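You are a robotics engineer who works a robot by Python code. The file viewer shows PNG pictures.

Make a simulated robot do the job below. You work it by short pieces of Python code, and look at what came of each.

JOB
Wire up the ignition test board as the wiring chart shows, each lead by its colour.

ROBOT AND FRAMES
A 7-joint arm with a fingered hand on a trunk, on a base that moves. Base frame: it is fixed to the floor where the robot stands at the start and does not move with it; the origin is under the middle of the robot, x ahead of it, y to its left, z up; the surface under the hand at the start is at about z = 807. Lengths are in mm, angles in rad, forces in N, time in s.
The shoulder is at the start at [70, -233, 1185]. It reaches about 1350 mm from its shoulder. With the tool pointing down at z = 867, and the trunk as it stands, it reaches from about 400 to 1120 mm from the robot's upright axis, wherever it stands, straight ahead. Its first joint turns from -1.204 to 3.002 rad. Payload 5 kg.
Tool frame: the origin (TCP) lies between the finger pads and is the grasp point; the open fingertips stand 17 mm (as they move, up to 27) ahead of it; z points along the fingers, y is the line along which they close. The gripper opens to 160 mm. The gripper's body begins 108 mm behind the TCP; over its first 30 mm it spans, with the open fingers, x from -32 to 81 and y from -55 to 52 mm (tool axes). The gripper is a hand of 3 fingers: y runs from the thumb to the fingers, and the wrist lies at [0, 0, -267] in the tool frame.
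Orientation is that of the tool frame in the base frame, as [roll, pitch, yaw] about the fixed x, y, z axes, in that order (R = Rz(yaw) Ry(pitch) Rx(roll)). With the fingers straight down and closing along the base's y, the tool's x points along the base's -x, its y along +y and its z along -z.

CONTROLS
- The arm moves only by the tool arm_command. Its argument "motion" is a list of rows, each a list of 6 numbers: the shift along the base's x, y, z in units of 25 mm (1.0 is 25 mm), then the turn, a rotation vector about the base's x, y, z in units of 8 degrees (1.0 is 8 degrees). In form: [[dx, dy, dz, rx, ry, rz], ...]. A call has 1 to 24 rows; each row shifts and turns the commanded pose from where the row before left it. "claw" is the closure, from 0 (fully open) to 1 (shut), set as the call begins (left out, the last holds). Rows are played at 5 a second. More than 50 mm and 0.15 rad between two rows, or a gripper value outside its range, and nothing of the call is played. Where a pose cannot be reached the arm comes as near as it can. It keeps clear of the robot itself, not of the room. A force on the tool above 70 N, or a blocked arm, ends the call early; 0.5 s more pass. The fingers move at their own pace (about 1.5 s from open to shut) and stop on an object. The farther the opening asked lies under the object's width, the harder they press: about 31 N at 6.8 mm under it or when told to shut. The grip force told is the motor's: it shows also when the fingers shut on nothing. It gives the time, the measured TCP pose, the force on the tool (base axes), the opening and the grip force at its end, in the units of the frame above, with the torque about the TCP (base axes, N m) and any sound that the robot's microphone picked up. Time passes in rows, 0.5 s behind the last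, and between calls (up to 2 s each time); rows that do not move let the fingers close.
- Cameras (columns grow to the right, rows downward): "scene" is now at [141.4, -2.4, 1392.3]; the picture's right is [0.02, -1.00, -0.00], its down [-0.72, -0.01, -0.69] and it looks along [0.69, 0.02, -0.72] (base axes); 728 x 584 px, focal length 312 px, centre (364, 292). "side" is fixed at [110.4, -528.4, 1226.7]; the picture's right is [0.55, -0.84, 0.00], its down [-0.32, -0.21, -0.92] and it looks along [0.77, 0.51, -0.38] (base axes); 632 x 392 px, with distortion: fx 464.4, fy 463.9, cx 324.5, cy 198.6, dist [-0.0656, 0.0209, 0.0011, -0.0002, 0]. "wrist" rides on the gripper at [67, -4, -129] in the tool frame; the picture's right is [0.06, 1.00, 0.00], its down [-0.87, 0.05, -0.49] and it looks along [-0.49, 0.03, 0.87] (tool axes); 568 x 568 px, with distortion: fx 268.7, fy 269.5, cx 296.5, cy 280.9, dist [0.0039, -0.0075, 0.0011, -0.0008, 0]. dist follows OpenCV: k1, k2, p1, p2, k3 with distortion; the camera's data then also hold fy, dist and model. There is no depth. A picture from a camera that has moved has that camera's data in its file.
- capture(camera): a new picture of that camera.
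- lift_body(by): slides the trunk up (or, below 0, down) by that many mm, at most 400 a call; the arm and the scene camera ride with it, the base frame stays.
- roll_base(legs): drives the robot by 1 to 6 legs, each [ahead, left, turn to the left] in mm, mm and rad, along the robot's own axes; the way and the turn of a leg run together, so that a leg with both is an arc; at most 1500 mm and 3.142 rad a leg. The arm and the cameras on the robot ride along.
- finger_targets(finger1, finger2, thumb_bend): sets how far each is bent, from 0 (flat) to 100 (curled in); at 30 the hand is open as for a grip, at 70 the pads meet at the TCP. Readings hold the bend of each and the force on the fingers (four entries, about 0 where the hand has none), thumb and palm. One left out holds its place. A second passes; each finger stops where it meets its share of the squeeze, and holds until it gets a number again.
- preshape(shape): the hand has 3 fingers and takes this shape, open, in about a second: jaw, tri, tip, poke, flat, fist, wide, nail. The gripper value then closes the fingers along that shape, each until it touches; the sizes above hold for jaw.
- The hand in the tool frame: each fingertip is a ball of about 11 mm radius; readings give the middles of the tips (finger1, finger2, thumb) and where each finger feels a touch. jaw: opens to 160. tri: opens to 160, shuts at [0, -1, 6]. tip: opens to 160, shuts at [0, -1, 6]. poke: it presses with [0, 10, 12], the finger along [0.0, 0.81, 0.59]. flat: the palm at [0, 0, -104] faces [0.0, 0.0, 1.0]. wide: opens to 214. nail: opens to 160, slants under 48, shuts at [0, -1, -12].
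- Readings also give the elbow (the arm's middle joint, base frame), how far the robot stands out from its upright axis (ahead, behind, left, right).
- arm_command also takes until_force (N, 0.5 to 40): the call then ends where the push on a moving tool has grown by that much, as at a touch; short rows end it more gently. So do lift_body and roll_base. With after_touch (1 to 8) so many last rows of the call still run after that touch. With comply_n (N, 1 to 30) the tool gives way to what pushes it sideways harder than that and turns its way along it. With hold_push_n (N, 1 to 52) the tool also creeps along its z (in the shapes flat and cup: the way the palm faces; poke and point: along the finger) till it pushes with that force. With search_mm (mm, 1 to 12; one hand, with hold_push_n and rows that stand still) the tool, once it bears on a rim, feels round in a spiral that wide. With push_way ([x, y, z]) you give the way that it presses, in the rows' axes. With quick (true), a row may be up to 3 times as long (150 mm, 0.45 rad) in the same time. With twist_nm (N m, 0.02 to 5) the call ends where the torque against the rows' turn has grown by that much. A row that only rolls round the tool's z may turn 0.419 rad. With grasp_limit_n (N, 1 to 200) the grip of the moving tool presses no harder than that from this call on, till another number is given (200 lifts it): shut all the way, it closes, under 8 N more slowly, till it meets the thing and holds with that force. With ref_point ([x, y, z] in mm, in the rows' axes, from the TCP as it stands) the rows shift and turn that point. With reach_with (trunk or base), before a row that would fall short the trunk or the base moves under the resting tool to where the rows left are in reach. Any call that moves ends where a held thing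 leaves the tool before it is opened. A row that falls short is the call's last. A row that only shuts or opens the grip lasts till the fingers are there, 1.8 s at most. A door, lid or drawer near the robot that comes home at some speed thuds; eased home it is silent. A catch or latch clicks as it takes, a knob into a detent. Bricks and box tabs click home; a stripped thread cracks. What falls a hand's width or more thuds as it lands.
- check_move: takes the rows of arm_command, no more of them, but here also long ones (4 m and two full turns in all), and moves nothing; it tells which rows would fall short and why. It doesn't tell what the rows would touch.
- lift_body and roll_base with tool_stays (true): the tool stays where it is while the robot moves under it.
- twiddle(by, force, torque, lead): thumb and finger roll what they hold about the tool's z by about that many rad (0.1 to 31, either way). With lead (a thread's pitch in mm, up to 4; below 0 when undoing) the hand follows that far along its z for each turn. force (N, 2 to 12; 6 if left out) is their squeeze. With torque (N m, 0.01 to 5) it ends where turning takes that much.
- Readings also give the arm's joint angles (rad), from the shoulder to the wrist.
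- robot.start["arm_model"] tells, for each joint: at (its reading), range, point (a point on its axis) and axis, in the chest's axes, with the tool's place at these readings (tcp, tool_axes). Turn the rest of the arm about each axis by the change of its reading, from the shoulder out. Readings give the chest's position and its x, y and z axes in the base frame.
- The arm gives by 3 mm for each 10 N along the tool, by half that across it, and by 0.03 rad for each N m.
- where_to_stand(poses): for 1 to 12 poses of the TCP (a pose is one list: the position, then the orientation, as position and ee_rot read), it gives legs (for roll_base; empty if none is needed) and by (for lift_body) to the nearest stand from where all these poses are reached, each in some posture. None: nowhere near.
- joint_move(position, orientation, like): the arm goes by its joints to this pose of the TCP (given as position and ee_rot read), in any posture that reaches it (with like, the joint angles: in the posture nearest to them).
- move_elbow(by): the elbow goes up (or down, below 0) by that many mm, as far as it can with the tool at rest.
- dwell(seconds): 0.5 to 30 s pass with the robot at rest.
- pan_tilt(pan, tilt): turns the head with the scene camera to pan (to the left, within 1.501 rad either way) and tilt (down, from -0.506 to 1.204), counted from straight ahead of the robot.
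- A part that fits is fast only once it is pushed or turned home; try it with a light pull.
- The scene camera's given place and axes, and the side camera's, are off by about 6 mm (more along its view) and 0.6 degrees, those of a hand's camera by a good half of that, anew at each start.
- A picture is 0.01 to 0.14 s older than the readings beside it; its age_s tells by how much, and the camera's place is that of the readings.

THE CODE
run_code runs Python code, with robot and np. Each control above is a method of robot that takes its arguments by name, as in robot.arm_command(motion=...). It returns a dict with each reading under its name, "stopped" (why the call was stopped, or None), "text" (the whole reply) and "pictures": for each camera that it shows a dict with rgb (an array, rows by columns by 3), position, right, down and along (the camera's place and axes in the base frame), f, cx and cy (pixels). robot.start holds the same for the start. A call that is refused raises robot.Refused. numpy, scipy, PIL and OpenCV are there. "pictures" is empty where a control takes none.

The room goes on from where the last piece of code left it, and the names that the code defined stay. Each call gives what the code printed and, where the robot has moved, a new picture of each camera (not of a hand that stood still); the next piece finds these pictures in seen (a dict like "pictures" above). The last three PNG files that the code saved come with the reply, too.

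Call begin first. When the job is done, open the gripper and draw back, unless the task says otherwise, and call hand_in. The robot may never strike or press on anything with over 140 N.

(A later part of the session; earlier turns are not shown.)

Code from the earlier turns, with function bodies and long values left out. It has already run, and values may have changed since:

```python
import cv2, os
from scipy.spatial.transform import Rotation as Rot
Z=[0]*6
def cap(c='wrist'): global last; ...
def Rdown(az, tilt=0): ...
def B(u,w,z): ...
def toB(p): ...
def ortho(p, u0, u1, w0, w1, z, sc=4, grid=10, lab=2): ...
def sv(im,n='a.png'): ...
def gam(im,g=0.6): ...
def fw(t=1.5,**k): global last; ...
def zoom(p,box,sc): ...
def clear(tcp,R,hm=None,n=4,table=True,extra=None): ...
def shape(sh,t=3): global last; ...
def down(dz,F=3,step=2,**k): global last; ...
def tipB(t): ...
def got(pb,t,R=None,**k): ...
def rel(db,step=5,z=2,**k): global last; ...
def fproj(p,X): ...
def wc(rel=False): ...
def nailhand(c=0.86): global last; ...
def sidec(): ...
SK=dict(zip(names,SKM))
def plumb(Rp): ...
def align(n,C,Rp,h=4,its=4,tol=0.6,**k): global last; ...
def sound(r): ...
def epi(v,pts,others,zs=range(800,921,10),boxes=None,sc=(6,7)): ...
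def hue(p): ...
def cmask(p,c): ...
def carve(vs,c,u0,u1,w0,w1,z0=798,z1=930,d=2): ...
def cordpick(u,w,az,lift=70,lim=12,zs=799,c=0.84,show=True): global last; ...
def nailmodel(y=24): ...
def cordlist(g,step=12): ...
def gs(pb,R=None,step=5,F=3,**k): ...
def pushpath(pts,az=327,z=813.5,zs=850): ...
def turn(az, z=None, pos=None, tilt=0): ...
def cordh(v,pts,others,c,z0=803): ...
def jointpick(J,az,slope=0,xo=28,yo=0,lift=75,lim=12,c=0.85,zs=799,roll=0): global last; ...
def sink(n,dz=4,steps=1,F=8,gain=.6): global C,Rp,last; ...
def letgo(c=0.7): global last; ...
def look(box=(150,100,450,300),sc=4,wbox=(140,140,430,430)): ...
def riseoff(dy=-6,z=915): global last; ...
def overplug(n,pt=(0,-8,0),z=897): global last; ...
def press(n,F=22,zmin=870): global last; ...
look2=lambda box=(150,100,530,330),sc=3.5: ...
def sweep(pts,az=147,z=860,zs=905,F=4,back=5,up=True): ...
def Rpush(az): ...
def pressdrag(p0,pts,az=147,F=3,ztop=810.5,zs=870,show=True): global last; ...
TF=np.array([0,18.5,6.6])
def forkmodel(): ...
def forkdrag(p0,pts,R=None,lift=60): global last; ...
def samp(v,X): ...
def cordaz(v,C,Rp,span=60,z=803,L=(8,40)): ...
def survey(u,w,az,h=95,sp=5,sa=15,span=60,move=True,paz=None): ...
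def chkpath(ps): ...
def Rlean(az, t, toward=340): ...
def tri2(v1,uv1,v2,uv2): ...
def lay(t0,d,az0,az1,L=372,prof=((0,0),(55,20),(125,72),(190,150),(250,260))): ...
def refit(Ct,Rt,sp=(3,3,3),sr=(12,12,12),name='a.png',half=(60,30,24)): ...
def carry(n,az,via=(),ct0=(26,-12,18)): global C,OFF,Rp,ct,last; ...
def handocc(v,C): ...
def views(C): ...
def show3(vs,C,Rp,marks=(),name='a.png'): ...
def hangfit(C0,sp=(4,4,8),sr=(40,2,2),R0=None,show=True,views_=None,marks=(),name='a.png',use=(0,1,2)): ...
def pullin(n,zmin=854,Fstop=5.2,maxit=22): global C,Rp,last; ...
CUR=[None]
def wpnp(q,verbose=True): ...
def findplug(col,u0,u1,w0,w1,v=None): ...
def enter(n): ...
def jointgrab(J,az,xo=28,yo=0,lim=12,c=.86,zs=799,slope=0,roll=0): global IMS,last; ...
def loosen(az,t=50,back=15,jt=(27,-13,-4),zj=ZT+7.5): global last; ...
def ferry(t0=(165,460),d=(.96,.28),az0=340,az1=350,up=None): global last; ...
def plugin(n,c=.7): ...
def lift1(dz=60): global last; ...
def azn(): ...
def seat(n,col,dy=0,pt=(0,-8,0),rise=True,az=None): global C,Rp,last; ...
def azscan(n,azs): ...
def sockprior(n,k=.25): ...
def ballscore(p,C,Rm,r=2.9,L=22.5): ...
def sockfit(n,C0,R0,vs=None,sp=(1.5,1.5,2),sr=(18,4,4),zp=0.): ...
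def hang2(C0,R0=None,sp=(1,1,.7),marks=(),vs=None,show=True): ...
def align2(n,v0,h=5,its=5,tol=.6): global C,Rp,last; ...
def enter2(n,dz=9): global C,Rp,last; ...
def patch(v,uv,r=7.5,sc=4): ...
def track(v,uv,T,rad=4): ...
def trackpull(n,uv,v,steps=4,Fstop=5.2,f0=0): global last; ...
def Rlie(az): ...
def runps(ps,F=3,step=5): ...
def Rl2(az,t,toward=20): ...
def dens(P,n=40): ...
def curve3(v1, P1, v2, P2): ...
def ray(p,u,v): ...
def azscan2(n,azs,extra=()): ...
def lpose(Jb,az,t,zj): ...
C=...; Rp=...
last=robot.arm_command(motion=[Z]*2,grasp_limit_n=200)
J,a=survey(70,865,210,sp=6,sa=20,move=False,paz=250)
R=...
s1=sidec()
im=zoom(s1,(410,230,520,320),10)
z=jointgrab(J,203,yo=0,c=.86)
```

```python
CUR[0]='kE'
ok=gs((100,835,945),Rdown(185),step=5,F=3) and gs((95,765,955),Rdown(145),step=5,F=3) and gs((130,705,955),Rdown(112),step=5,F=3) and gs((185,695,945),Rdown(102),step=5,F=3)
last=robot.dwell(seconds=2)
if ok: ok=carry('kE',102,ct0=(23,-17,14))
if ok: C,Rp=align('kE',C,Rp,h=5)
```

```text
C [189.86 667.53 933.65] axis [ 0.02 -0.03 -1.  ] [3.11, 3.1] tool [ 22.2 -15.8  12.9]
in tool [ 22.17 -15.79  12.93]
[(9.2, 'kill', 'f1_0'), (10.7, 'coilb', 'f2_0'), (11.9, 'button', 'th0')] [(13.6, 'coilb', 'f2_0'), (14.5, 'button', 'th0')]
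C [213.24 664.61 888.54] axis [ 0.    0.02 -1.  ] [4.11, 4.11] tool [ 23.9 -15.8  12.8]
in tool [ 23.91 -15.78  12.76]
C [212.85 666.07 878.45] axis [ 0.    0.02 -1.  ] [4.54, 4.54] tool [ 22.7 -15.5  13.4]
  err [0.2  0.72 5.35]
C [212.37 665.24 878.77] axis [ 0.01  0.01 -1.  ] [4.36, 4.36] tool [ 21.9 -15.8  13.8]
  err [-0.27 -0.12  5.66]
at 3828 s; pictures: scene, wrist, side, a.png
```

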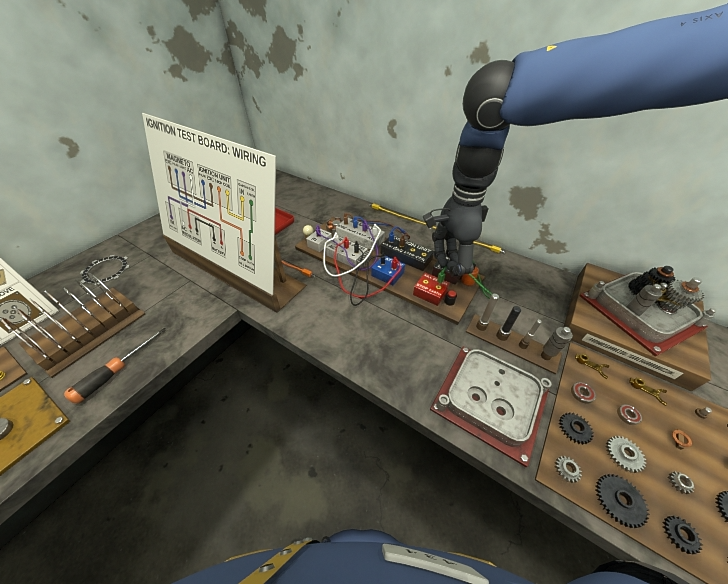

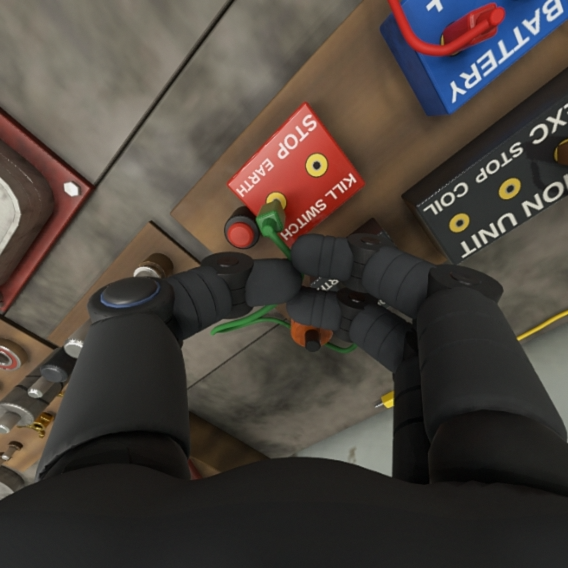

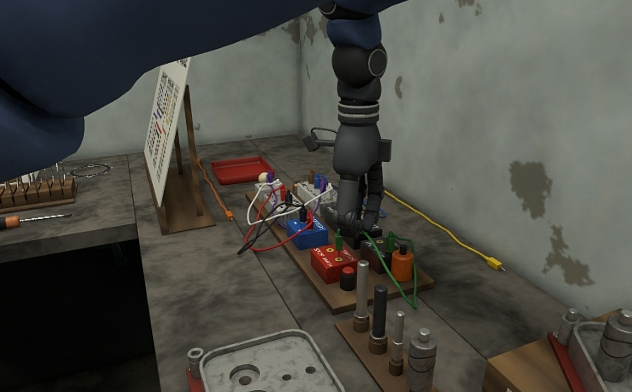

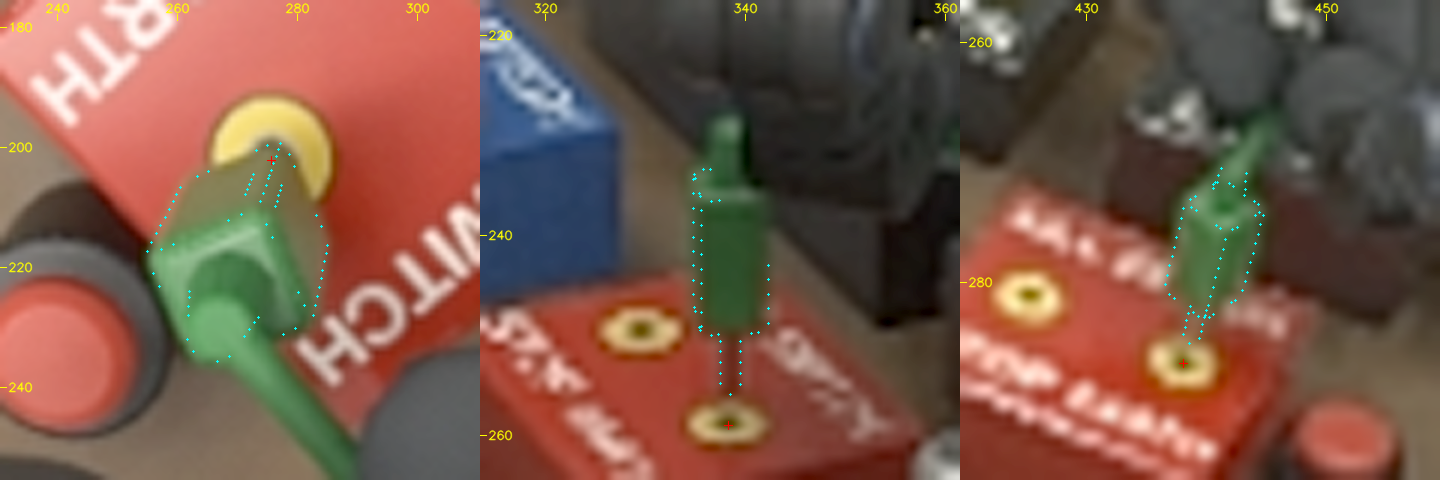

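```python
ok=plugin('kE',.78);print(ok)
```

```text
TCP [210.36 693.41 887.  ] F [ 0.64 -0.3   0.  ] None
C [212.88 665.87 873.73] axis [ 0.02 -0.01 -1.  ] [4.27, 4.27] tool [ 21.4 -17.7  13.1]
   top err [-0.1   0.76] tip err [0.63 0.23 0.63]
TCP [210.31 690.94 883.  ] F [-0.16 -0.25 -0.1 ] None
C [213.11 665.42 871.57] axis [ 0.01  0.01 -1.  ] [4.63, 4.63] tool [ 20.1 -16.1  11.3]
   top err [ 0.3 -0.1] tip err [ 0.66  0.26 -1.54]
TCP [208.61 693.48 879.7 ] F [0.74 0.95 0.5 ] None
C [212.69 665.45 871.64] axis [ 0.02  0.01 -1.  ] [4.59, 4.59] tool [ 22.8 -16.9   7.9]
   top err [-0.31 -0.24] tip err [ 0.46  0.49 -1.46]
entered True
z 876.7 F [0.1 0.1 0.2] top [ 1.1 -0.3] tip [ 0.2  0.5 -1.5] 5.08 
z 872.9 F [0.2 0.2 0.5] top [0.6 1.3] tip [ 0.2  0.3 -1.5] 4.82 
z 869.0 F [0.2 0.2 1.2] top [1.2 3.4] tip [ 0.2  0.2 -2.8] 4.7 
z 868.0 F [ 0.1 -0.1  1.1] top [-0.   0.8] tip [ 0.3  0.2 -3.4] 4.43 
z 866.2 F [-0.   0.3  1.8] top [1.6 2.2] tip [-0.3  0.1 -2.9] 4.15 
z 864.1 F [0.3 0.2 3.3] top [ 1.5 -0.5] tip [-0.1 -0.1 -3.2] 3.72 
z 860.9 F [-0.3  0.5  3.7] top [ 1.5 -0.7] tip [-0.2  0.5 -6.6] 3.09 
z 859.8 F [0.  0.6 4.4] top [-1.4  0.3] tip [-0.2  0.1 -9.3] 3.16 
z 857.0 F [-0.1  0.7  6.4] top [0.2 2.1] tip [-0.4 -0.3 -9.6] 3.18 
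t 3844.0 pos [688.0, -200.4, 859.0] rot [-3.14, 0.005, 1.779] F [0.2, -0.2, 2.4] T [-0.03, 0.0, -0.01] w 0.1 gf 9.0 stop None
t 3846.2 pos [688.1, -200.6, 858.6] rot [3.141, 0.007, 1.78] F [-0.6, 0.6, -0.4] T [-0.02, 0.01, 0.01] w 34.9 gf 0.1 stop None
[[14.7, 27.2, -12.5], [-15.4, 27.1, -12.0], [-0.2, -29.3, -14.1]] [0.0, 0.1, 0.0, 0.0, 0.0, 0.1]
True
at 3846 s; pictures: scene, wrist, side, a.png, b.png
```

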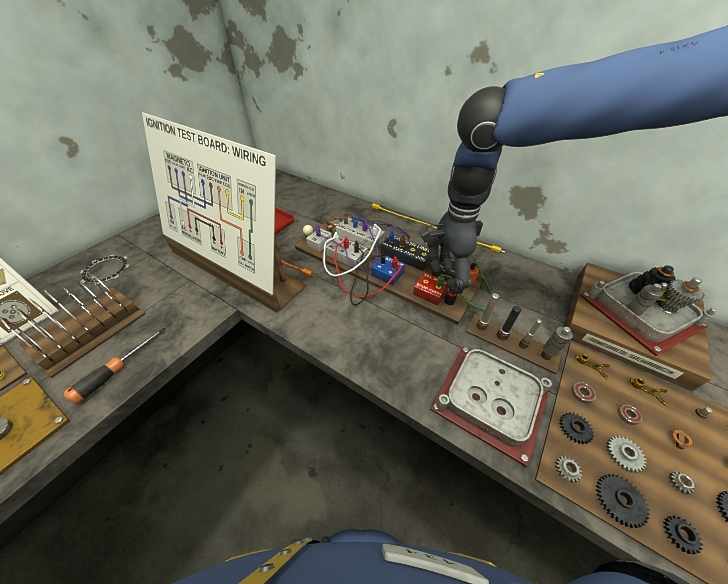

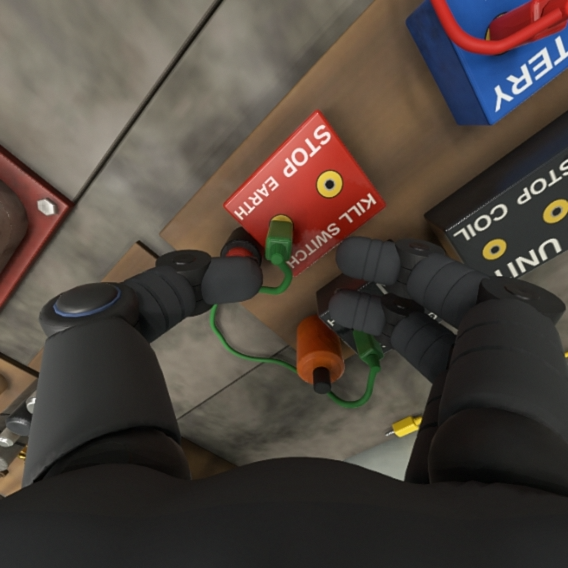

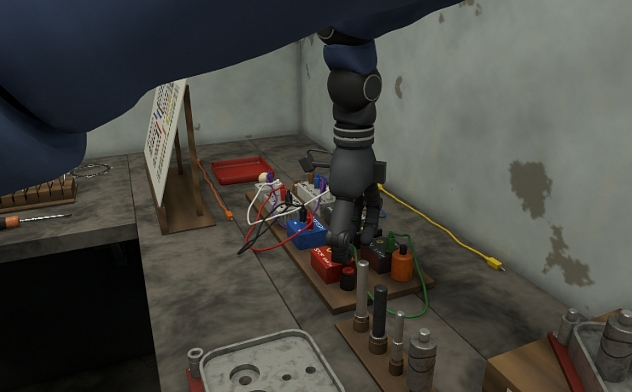

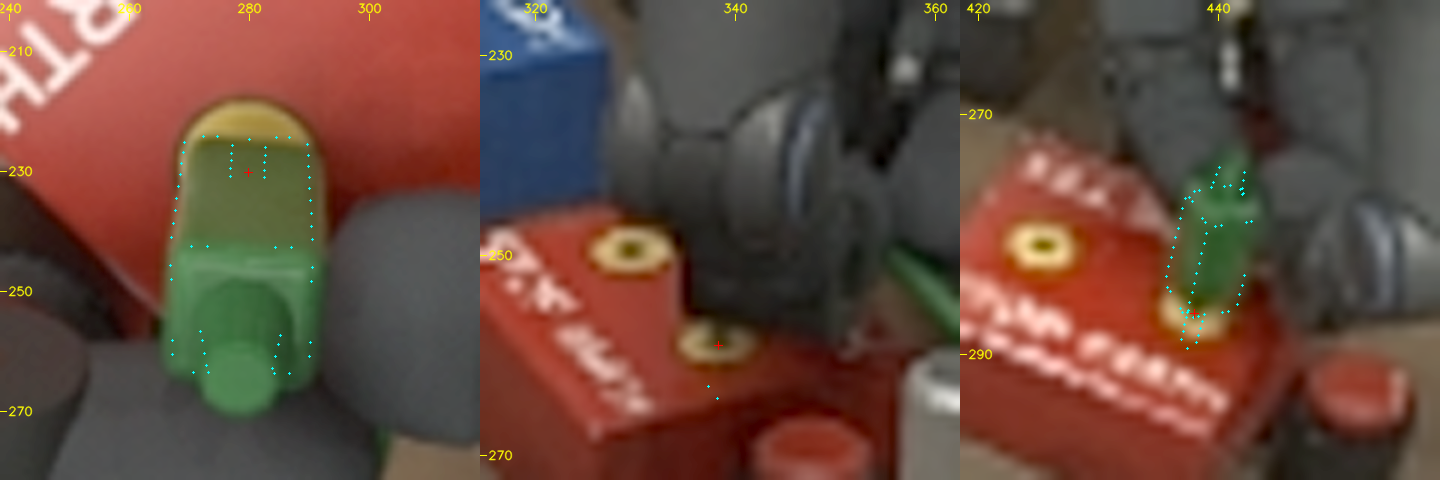

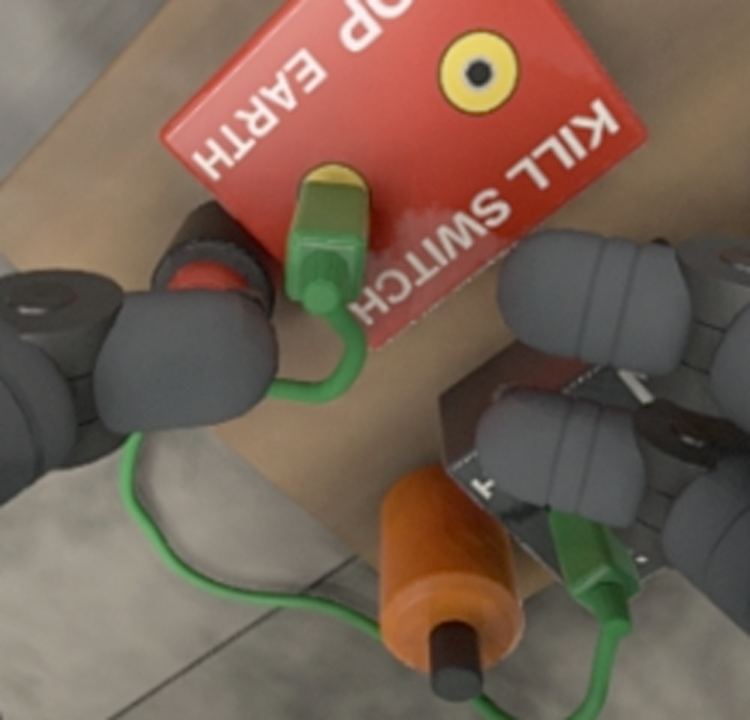

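```python
C=SK['kE']+np.array([0,0,18.5]);Rp=plumb(Rp)
seat('kE','green')
```

```text
t 3850.0 pos [686.7, -199.2, 915.0] rot [3.141, 0.007, 1.78] F [-0.1, -0.1, 0.5] T [-0.03, 0.0, -0.03] w 34.9 gf 0.0 stop None
before [212.6  665.52 865.42] [ 0.01  0.   -1.  ] [4.53, 4.53]
press az 101.98648753328654 9
off [-0.9   0.74  0.  ]
err [ 0.35  0.91 -0.2 ]
  z 888.7 [0.5  0.03 1.6 ]  
  z 886.1 [0.46 0.89 0.4 ]  
  z 883.6 [-0.66 -0.29 -0.4 ]  
  z 882.6 [ 0.32 -1.16  2.7 ]  
  z 882.1 [ 0.74 -1.43  8.6 ]  
  z 881.8 [ 0.72 -2.02 10.9 ]  
  z 880.9 [ 0.66 -1.74 11.7 ]  
  z 876.6 [-0.14 -2.05 11.  ]  
  z 876.2 [-0.33 -2.89 15.8 ]  
  z 875.8 [-1.99 -2.88 20.3 ]  
after [213.02 665.45 860.6 ] [-0.03  0.   -1.  ] [3.9, 3.9]
{'mL': 'purple', 'lIN': 'purple', 'r+': 'red', 'b+': 'red', 'r-': 'black', 'b-': 'black', 'rAC': 'white', 'mAC': 'white', 'mP': 'blue', 'uP': 'blue', 'uE': 'brown', 'mE': 'brown', 'cE': 'green', 'kE': 'green'}
at 3873 s; pictures: scene, wrist, side, c.png
```

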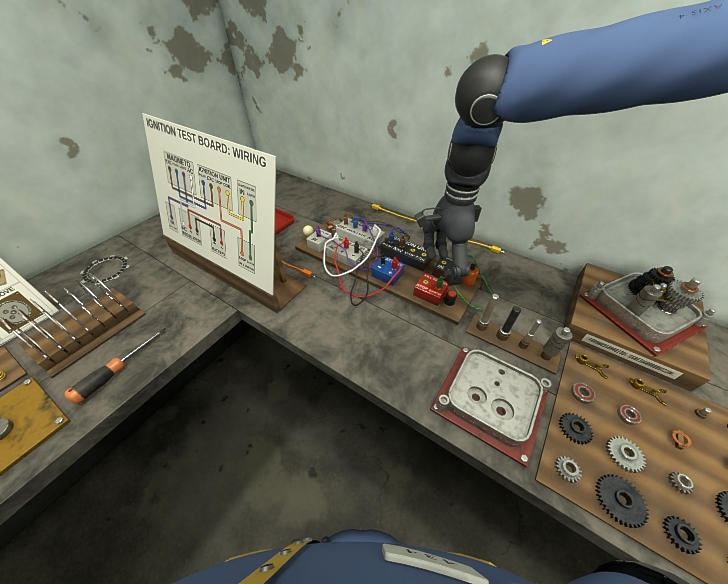

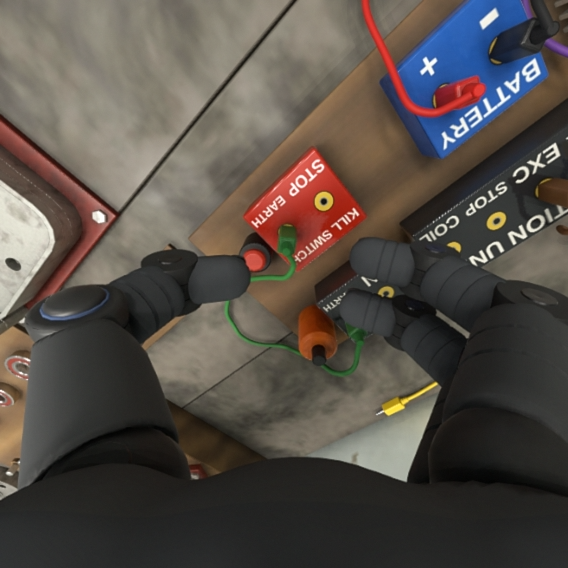

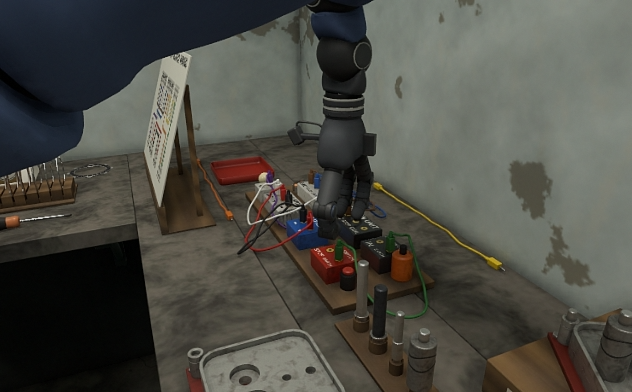

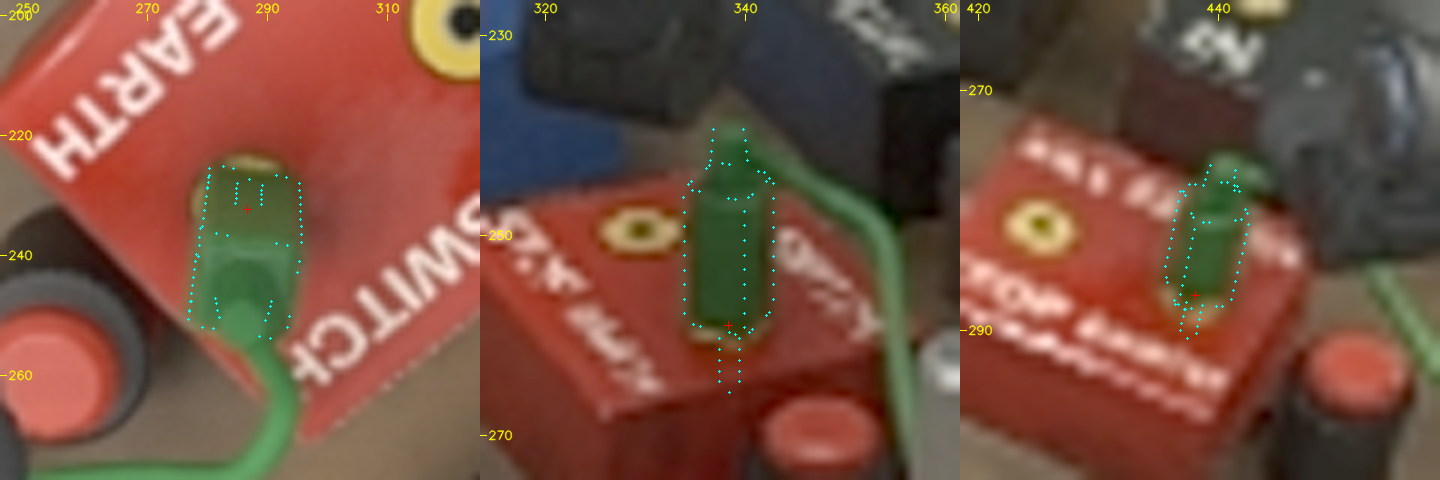

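```python
rel((0,0,70),step=10)
gs((300,640,1000),Rdown(200),step=15,F=4);gs((400,590,1000),Rdown(330),step=15,F=4)
last=robot.arm_command(motion=[Z]*2,grasp_limit_n=200)
shape('jaw',3);fw(3,finger1=66,finger2=66,thumb_bend=30)
gs((440,590,960),Rdown(365),step=10,F=3)
v=wpnp(wc(),False);sv(ortho(v,340,680,420,700,805,3.2),'b.png')
fm=forkmodel();res=[]
for az in (315,325,335,345,355):
  for roll in (10,20,30):
    for ty in (0,5,10):
        R=Rdown(az)@Rot.from_euler('x',roll,degrees=True).as_matrix()@Rot.from_euler('y',-ty,degrees=True).as_matrix()
        c=[clear(B(*q,812)-R@TF,R,fm,table=False,n=1)[0] for q in ((572,556),(540,552),(505,540),(470,510))]
        res.append((min(x[0] for x in c),az,roll,ty,c))
res.sort(reverse=True)
for x in res[:10]:print(x)
```

```text
jaw [[14.6, 91.7, 6.5], [-15.1, 91.1, 5.5], [0.3, -91.4, 4.9]]
{'finger1': 66, 'finger2': 66, 'thumb_bend': 30} [[15.2, 19.5, 6.5], [-15.7, 18.6, 5.8], [0.5, -96.1, 3.6]] [66.0, 66.0, 30.0] [0.0, 0.0, 0.1, 0.0, 0.0, 0.0] w 100.1 gf 0.0 F [-0.4, 0.1, 0.0]
(3.9, 345, 30, 10, [(7.9, 'stand', 'f2_0'), (3.9, 'stand', 'f2_0'), (5.3, 'stand', 'f2_0'), (24.9, 'stand', 'th0')])
(3.8, 345, 20, 10, [(7.8, 'stand', 'f2_0'), (3.8, 'stand', 'f2_0'), (3.9, 'strut', 'th0'), (15.8, 'stand', 'th0')])
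(3.5, 345, 30, 5, [(7.5, 'stand', 'f2_0'), (3.5, 'stand', 'f2_0'), (4.6, 'stand', 'f2_0'), (24.9, 'stand', 'th0')])
(3.2, 345, 30, 0, [(7.2, 'stand', 'f2_0'), (3.2, 'stand', 'f2_0'), (4.0, 'stand', 'f2_0'), (25.0, 'stand', 'th0')])
(2.8, 335, 30, 10, [(7.1, 'stand', 'f2_0'), (3.1, 'stand', 'f2_0'), (2.8, 'stand', 'f2_0'), (24.6, 'strut', 'th0')])
(2.5, 335, 20, 10, [(7.1, 'stand', 'f2_0'), (3.1, 'stand', 'f2_0'), (2.5, 'stand', 'f2_0'), (15.5, 'strut', 'th0')])
(2.2, 345, 20, 5, [(7.4, 'stand', 'f2_0'), (3.4, 'stand', 'f2_0'), (2.2, 'strut', 'th0'), (15.9, 'stand', 'th0')])
(2.1, 335, 10, 10, [(7.0, 'stand', 'f2_0'), (3.1, 'stand', 'f2_0'), (2.1, 'stand', 'f2_0'), (2.6, 'strut', 'th1')])
(2.0, 335, 30, 5, [(6.8, 'stand', 'f2_0'), (2.8, 'stand', 'f2_0'), (2.0, 'stand', 'f2_0'), (24.9, 'stand', 'th0')])
(1.9, 335, 20, 5, [(6.8, 'stand', 'f2_0'), (2.8, 'stand', 'f2_0'), (1.9, 'stand', 'f2_0'), (15.8, 'strut', 'th0')])
at 3906 s; pictures: scene, wrist, side, b.png
```

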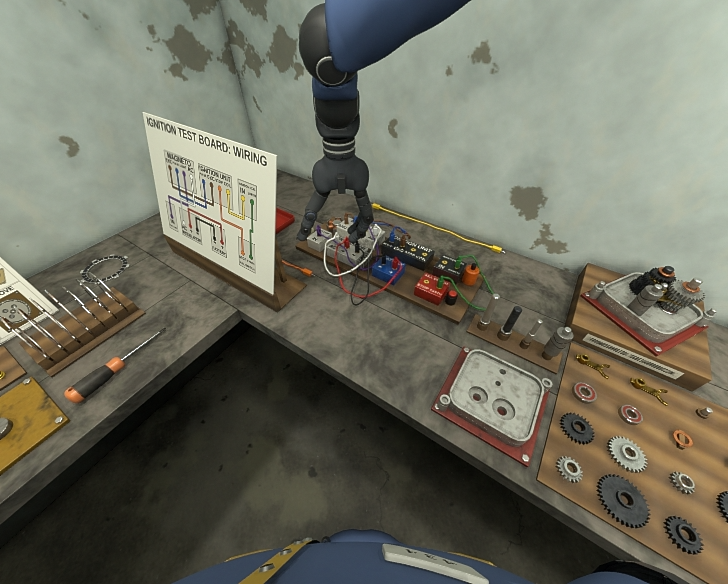

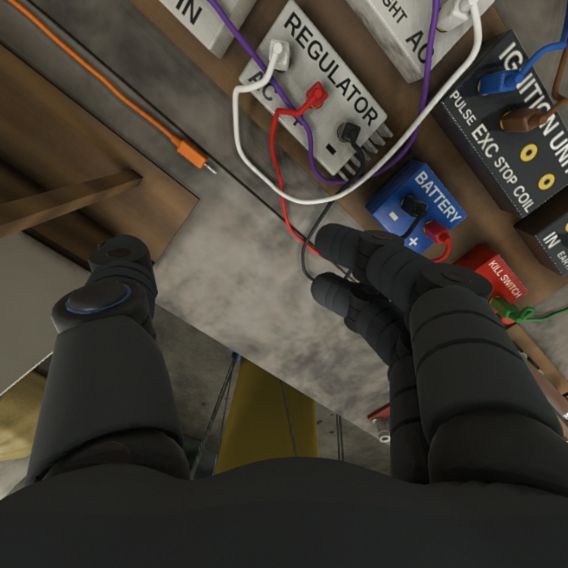

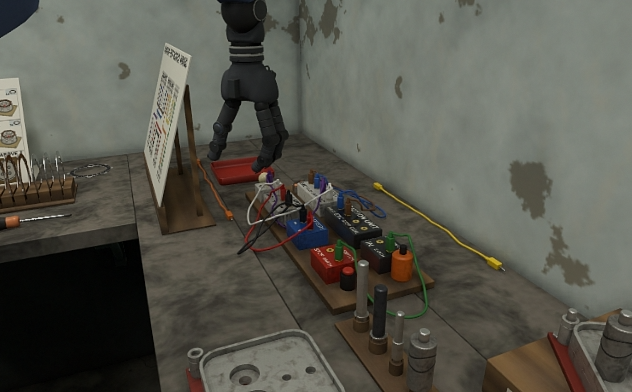

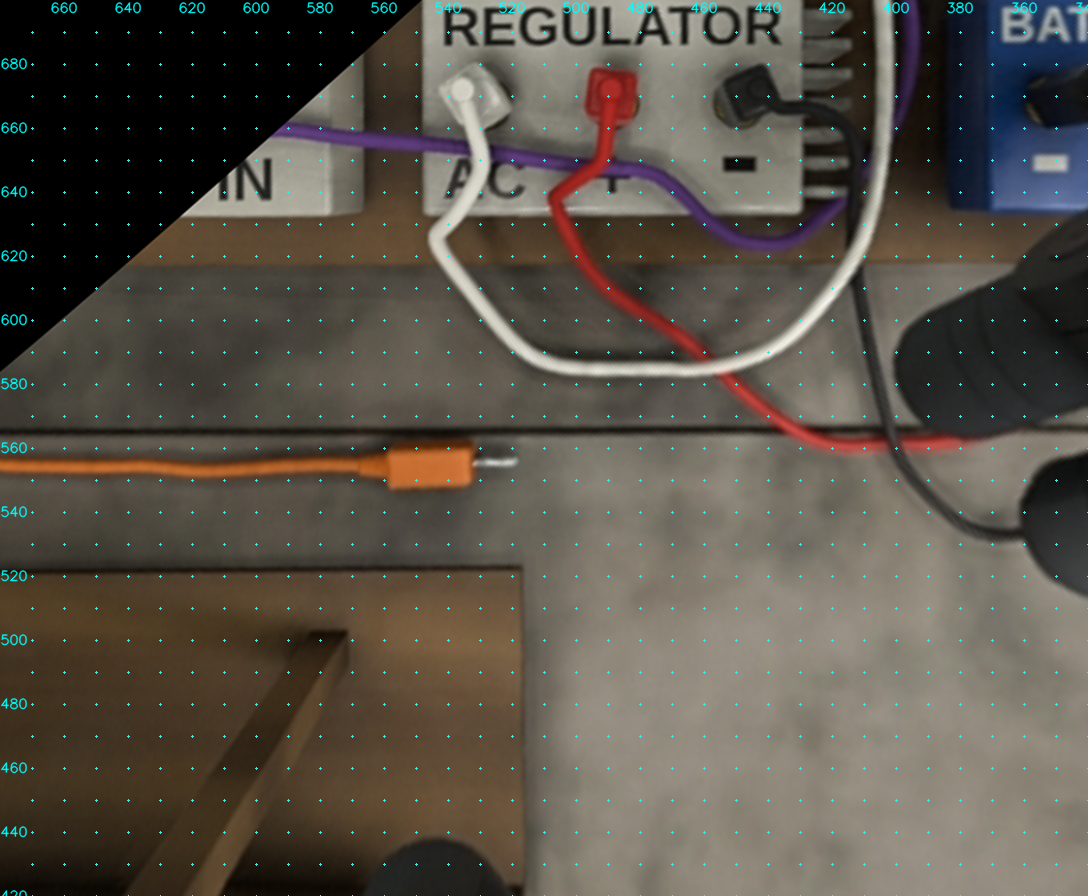

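```python
def RF(az,roll,ty): return Rdown(az)@Rot.from_euler('x',roll,degrees=True).as_matrix()@Rot.from_euler('y',-ty,degrees=True).as_matrix()
for roll,ty in ((10,7),(15,6),(20,5)):
    print(roll,ty)
    FP=[((578,555,900),333),((578,555,850),333),((578,554.5,812),333),((545,556,812),332),((515,555,812),327),((494,545,812),318),((470,522,812),305),((440,492,812),297),((400,466,812),300),((352,455,812),312)]
    for q,az in FP:
        R=RF(az,roll,ty);print('  ',q,clear(B(*q)-R@TF,R,fm,table=False,n=3))
    chkpath([(toB(B(*q)-RF(az,roll,ty)@TF),RF(az,roll,ty)) for q,az in FP])
```

```text
10 7
   (578, 555, 900) [(13.4, 'strut', 'back0'), (20.6, 'chart', 'wrist1'), (70.0, 'lampb', 'f1_0')]
   (578, 555, 850) [(13.4, 'strut', 'back0'), (24.0, 'chart', 'wrist1'), (32.1, 'stand', 'f2_0')]
   (578, 554.5, 812) [(5.3, 'stand', 'f2_0'), (12.9, 'strut', 'back0'), (32.3, 'base', 'f1_1')]
   (545, 556, 812) [(6.7, 'stand', 'f2_0'), (27.5, 'strut', 'back0'), (31.2, 'base', 'f1_1')]
   (515, 555, 812) [(5.7, 'stand', 'f2_0'), (33.9, 'base', 'f1_0'), (37.5, 'chart', 'wrist1')]
   (494, 545, 812) [(9.4, 'stand', 'f2_0'), (36.8, 'chart', 'wrist1'), (40.8, 'strut', 'th0')]
   (470, 522, 812) [(15.7, 'stand', 'th0'), (40.0, 'chart', 'wrist1'), (42.5, 'strut', 'th0')]
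   (440, 492, 812) [(18.4, 'stand', 'th0'), (53.9, 'chart', 'palm0'), (55.5, 'strut', 'th1')]
   (400, 466, 812) [(45.8, 'stand', 'th0'), (63.2, 'standf', 'th0'), (69.6, 'chart', 'th1')]
   (352, 455, 812) [(78.8, 'standf', 'th1'), (82.8, 'stand', 'th0'), (83.9, 'chart', 'th1')]
[2, 3, 4, 5, 6, 7, 8, 9, 10, 11] every row is in reach

15 6
   (578, 555, 900) [(14.6, 'strut', 'back0'), (17.7, 'chart', 'wrist1'), (70.1, 'lampb', 'f1_0')]
   (578, 555, 850) [(14.6, 'strut', 'back0'), (22.8, 'chart', 'wrist1'), (31.8, 'stand', 'f2_0')]
   (578, 554.5, 812) [(5.2, 'stand', 'f2_0'), (14.1, 'strut', 'back0'), (32.1, 'base', 'f1_1')]
   (545, 556, 812) [(6.7, 'stand', 'f2_0'), (31.0, 'base', 'f1_1'), (33.2, 'strut', 'f2_0')]
   (515, 555, 812) [(5.6, 'stand', 'f2_0'), (34.0, 'base', 'f1_1'), (39.2, 'strut', 'th0')]
   (494, 545, 812) [(9.4, 'stand', 'f2_0'), (40.5, 'strut', 'th0'), (47.1, 'chart', 'wrist1')]
   (470, 522, 812) [(18.7, 'stand', 'th0'), (42.7, 'strut', 'th0'), (48.2, 'chart', 'back0')]
   (440, 492, 812) [(23.2, 'stand', 'th0'), (57.3, 'chart', 'palm0'), (57.3, 'strut', 'th0')]
   (400, 466, 812) [(52.0, 'stand', 'th0'), (63.3, 'standf', 'th0'), (68.2, 'chart', 'th1')]
   (352, 455, 812) [(81.7, 'standf', 'th0'), (87.7, 'chart', 'th1'), (88.2, 'stand', 'th0')]
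[2, 3, 4, 5, 6, 7, 8, 9, 10, 11] every row is in reach

20 5
   (578, 555, 900) [(15.2, 'chart', 'wrist1'), (20.2, 'strut', 'back0'), (70.3, 'lampb', 'f1_0')]
   (578, 555, 850) [(20.2, 'strut', 'back0'), (22.8, 'chart', 'wrist1'), (31.5, 'stand', 'f2_0')]
   (578, 554.5, 812) [(5.2, 'stand', 'f2_0'), (19.8, 'strut', 'back0'), (31.9, 'base', 'f1_1')]
   (545, 556, 812) [(6.7, 'stand', 'f2_0'), (30.9, 'base', 'f1_1'), (33.2, 'strut', 'f2_0')]
   (515, 555, 812) [(5.6, 'stand', 'f2_0'), (34.1, 'base', 'f1_1'), (38.8, 'strut', 'th0')]
   (494, 545, 812) [(9.4, 'stand', 'f2_0'), (40.0, 'strut', 'th0'), (47.6, 'base', 'f1_0')]
   (470, 522, 812) [(21.9, 'stand', 'th0'), (43.3, 'strut', 'th0'), (54.7, 'chart', 'back0')]
   (440, 492, 812) [(27.8, 'stand', 'th0'), (59.5, 'strut', 'th0'), (62.8, 'chart', 'palm0')]
   (400, 466, 812) [(58.3, 'stand', 'th0'), (63.7, 'standf', 'th0'), (68.0, 'chart', 'th1')]
   (352, 455, 812) [(84.6, 'standf', 'th0'), (92.6, 'chart', 'th1'), (94.2, 'stand', 'th0')]
[2, 3, 4, 5, 6, 7, 8, 9, 10, 11] every row is in reach
at 3906 s; pictures: scene, wrist, side
```

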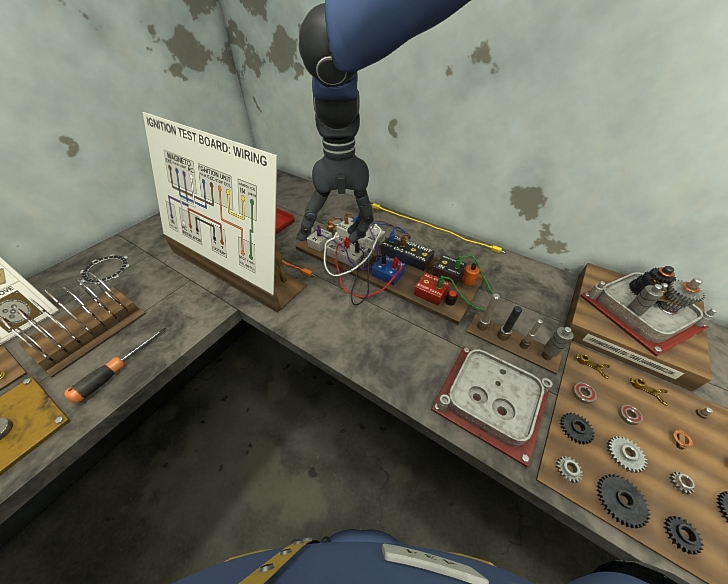

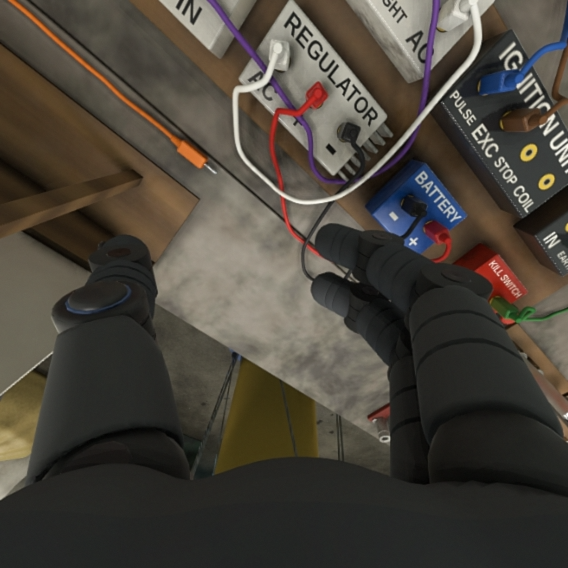

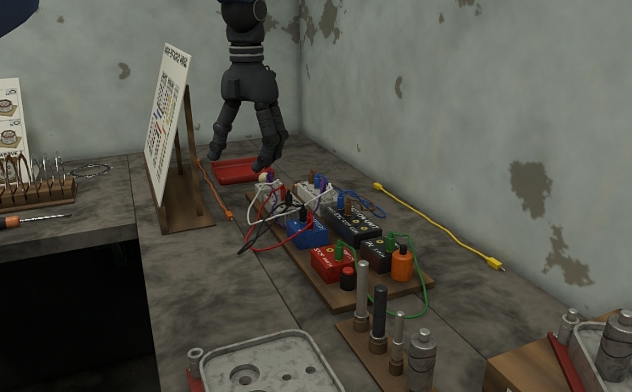

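```python
roll,ty=15,6
def fgo(q,az,step=5,F=2.5):
    R=RF(az,roll,ty);return gs(toB(B(*q)-R@TF),R,step=step,F=F)
ok=fgo((470,600,960),335,8) and fgo((575,590,945),333,6) and fgo((578,558,895),333,4) and fgo((578,555,850),333,4)
R=RF(333,roll,ty);got((578,554.5,826),TF,R,quiet=True,tol=.7,fix=2,step=3,until_force=2.5);print(ok,tipB(TF),last['elbow'])
q=wc(True);im=gam(zoom(q,(230,170,430,330),4),.7)
for s in (-15,15):
    P=B(*tipB(TF))+R[:,0]*s;P[2]=803;u,v=fproj(q,P);cv2.drawMarker(im,(int((u+.5-230)*4),int((v+.5-170)*4)),(255,0,255),0,11)
sv(im,'a.png')
```

```text
True [577.67 553.8  824.77] [603.9, -254.7, 1369.4]
at 3926 s; pictures: scene, wrist, side, a.png
```

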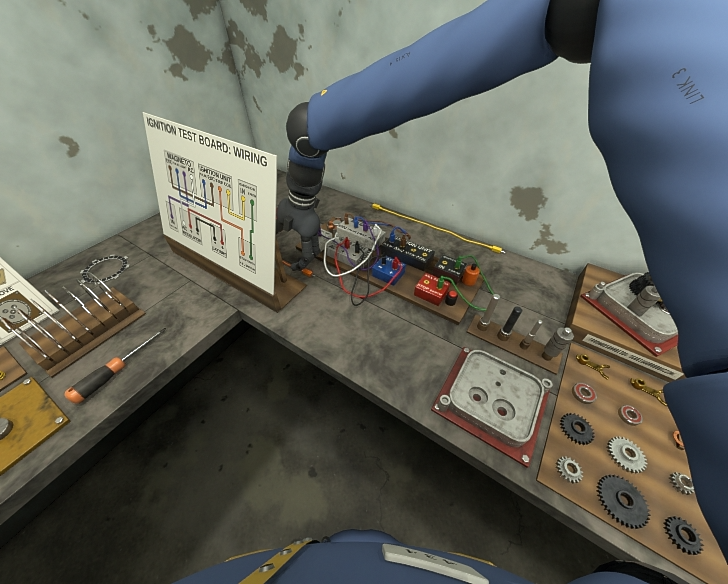

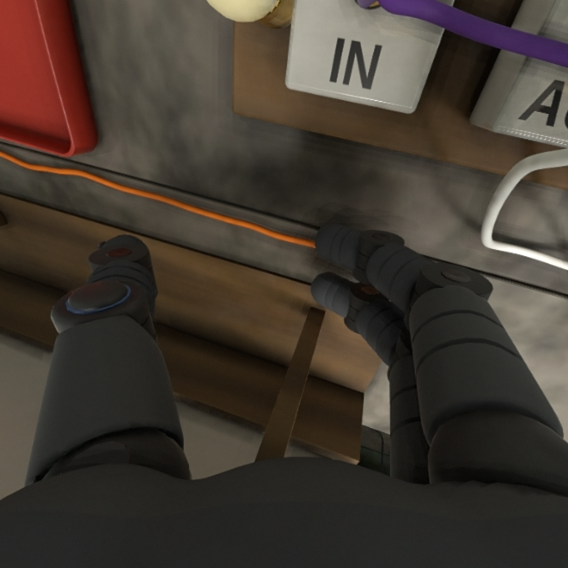

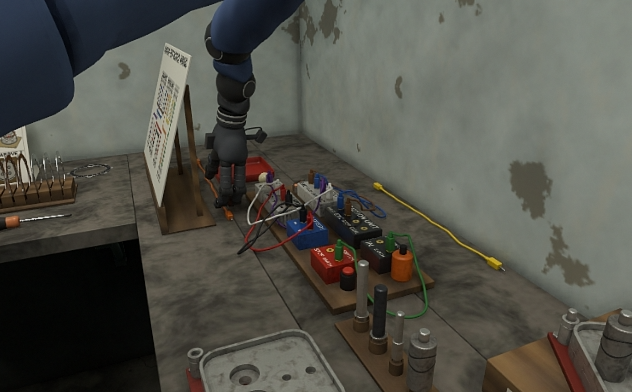

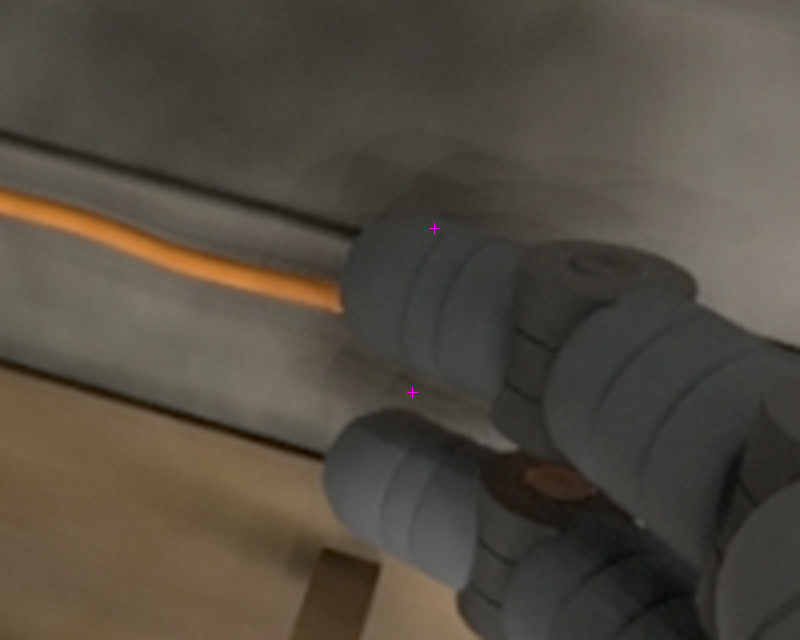

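```python
down(18,2,1);rel((0,0,1.0));zt=tipB(TF)[2];print('tip',tipB(TF))
ims=[]
for q,az in (((545,556),332),((515,555),327),((494,545),318),((470,522),305)):
    ok=fgo((*q,zt),az,step=3,F=3);print(tipB(TF),toB(np.array(last['force'])))
    ims.append(zoom(cap('scene'),(270,220,370,320),4))
    if not ok:break
sv(np.hstack(ims),'b.png')
```

```text
t 3929.5 pos [787.2, 197.3, 823.9] rot [-2.88, 0.101, -0.45] F [0.6, 0.3, 1.5] T [0.03, -0.05, 0.03] w 100.0 gf 0.7 stop stopped in row 15: the force on the tool changed by as much as was asked; the commanded pose now lies on the row's line, as far along as the tool got
tip [577.97 553.4  812.75]
[544.38 556.04 814.48] [-0.69 -0.15  0.1 ]
t 3936.7 pos [756.8, 146.4, 824.4] rot [-2.869, 0.095, -0.545] F [-0.7, 0.5, 3.3] T [-0.02, -0.02, -0.01] w 100.3 gf 1.9 stop stopped in row 11: the force on the tool changed by as much as was asked; the commanded pose now lies on the row's line, as far along as the tool got
STOPPED at [535.21 554.79 824.4 ] [-0.7, 0.5, 3.3]
[519.15 554.22 813.11] [ 0.04 -0.86  3.3 ]
at 3937 s; pictures: scene, wrist, side, b.png
```

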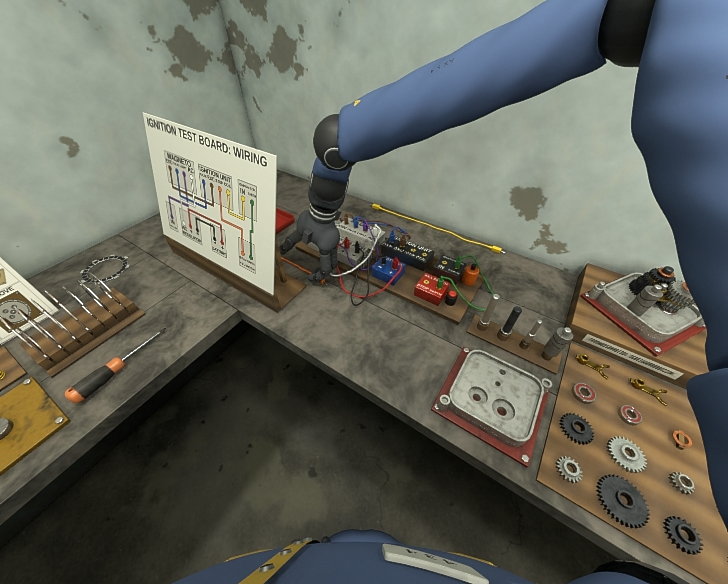

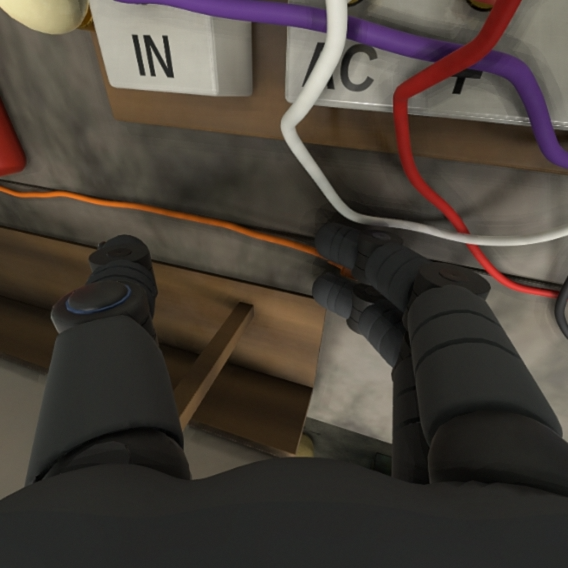

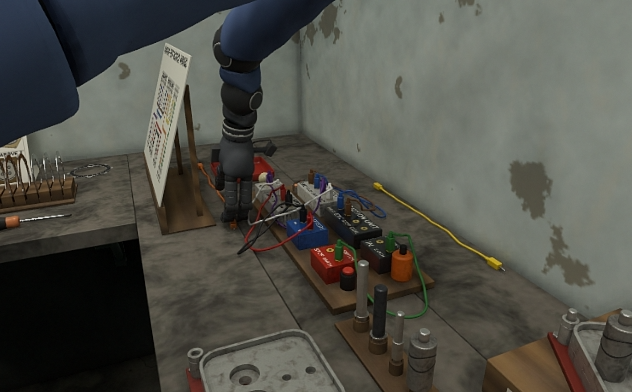

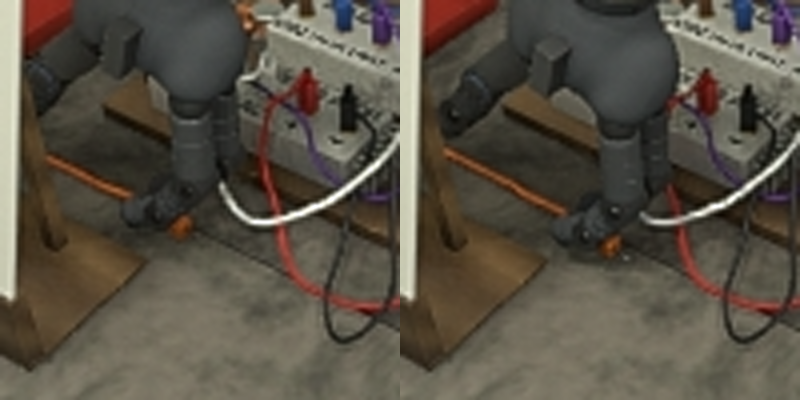

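```python
zt=814.3;ims=[]
for q,az in (((510,553),325),((494,545),318),((470,522),305),((440,492),297)):
    ok=fgo((*q,zt),az,step=3,F=4);print(tipB(TF),toB(np.array(last['force'])))
    ims.append(zoom(cap('scene'),(280,240,380,340),4))
    if not ok:break
sv(np.hstack(ims),'b.png')
```

```text
[510.38 553.18 815.53] [-0.02 -0.58  1.1 ]
t 3939.4 pos [751.5, 139.4, 826.6] rot [-2.883, 0.105, -0.581] F [0.2, -0.8, 0.3] T [-0.01, -0.02, 0.0] w 100.3 gf 0.3 stop stopped in row 2: the held thing left the tool; the commanded pose is now the measured one
STOPPED at [526.45 554.16 826.6 ] [0.2, -0.8, 0.3]
[510.26 552.92 815.55] [-0.56  0.6   0.3 ]
at 3939 s; pictures: scene, wrist, side, b.png
```

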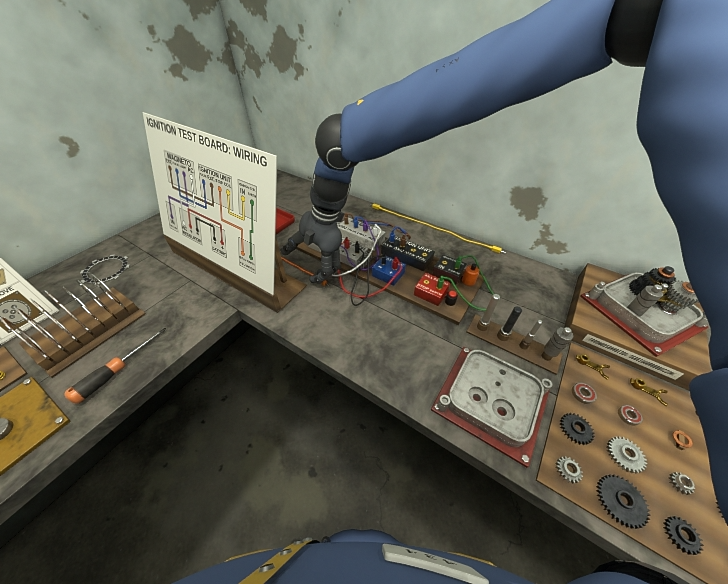

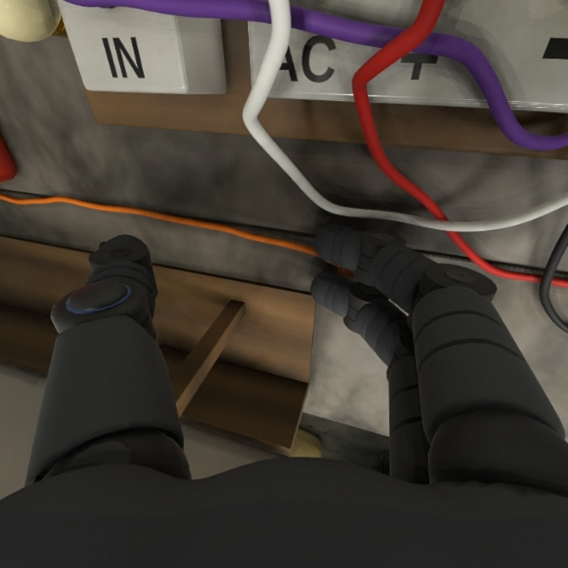

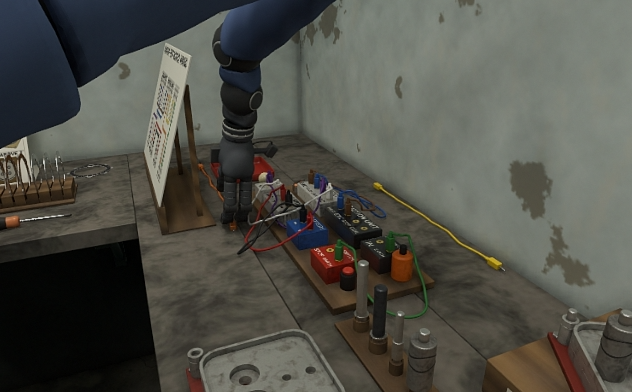

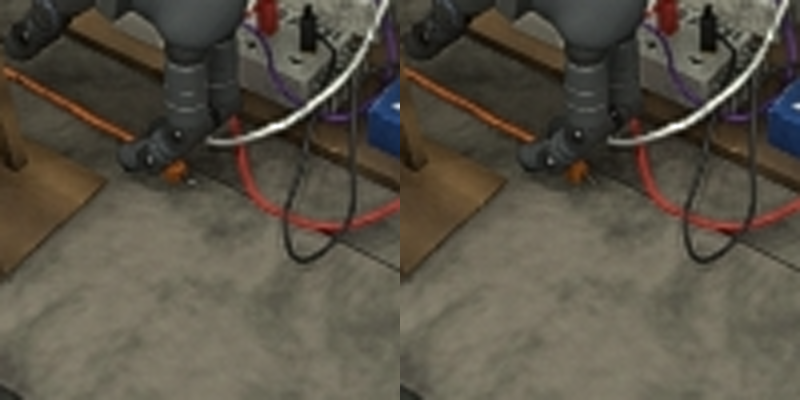

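```python
zt=813.2;ims=[]
for q,az in (((494,545),318),((470,522),305),((440,492),297),((400,466),300),((355,455),312)):
    for k in range(3):
        ok=fgo((*q,zt),az,step=3,F=5);print(tipB(TF),toB(np.array(last['force'])))
        if ok or 'left the tool' not in str(last['stopped']): break
    ims.append(zoom(cap('scene'),(290,250,410,370),3))
    if not ok:break
sv(np.hstack(ims),'b.png')
```

```text
[494.71 546.47 813.16] [ 2.08 -0.28  4.9 ]
[467.82 522.15 813.96] [-0.93 -1.06  2.5 ]
t 3946.4 pos [703.7, 115.3, 823.6] rot [-2.877, 0.101, -0.952] F [0.2, 0.9, 1.8] T [0.0, -0.02, -0.01] w 100.9 gf 1.4 stop stopped in row 3: the held thing left the tool; the commanded pose is now the measured one
STOPPED at [480.2  527.21 823.6 ] [0.2, 0.9, 1.8]
[465.6  520.24 812.45] [ 0.86 -0.32  1.8 ]
t 3947.3 pos [702.9, 114.2, 823.9] rot [-2.879, 0.105, -0.952] F [0.3, 0.3, -0.2] T [-0.01, -0.02, -0.01] w 93.6 gf 0.4 stop stopped in row 2: the held thing left the tool; the commanded pose is now the measured one
STOPPED at [478.84 527.14 823.9 ] [0.3, 0.3, -0.2]
[464.24 520.13 812.79] [ 0.42  0.09 -0.2 ]
[439.5  488.98 813.85] [ 0.01 -1.08 -0.6 ]
[400.19 466.62 813.66] [-0.63 -0.42 -0.6 ]
[353.85 456.3  814.39] [-0.34  0.58  0.7 ]
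at 3959 s; pictures: scene, wrist, side, b.png
```

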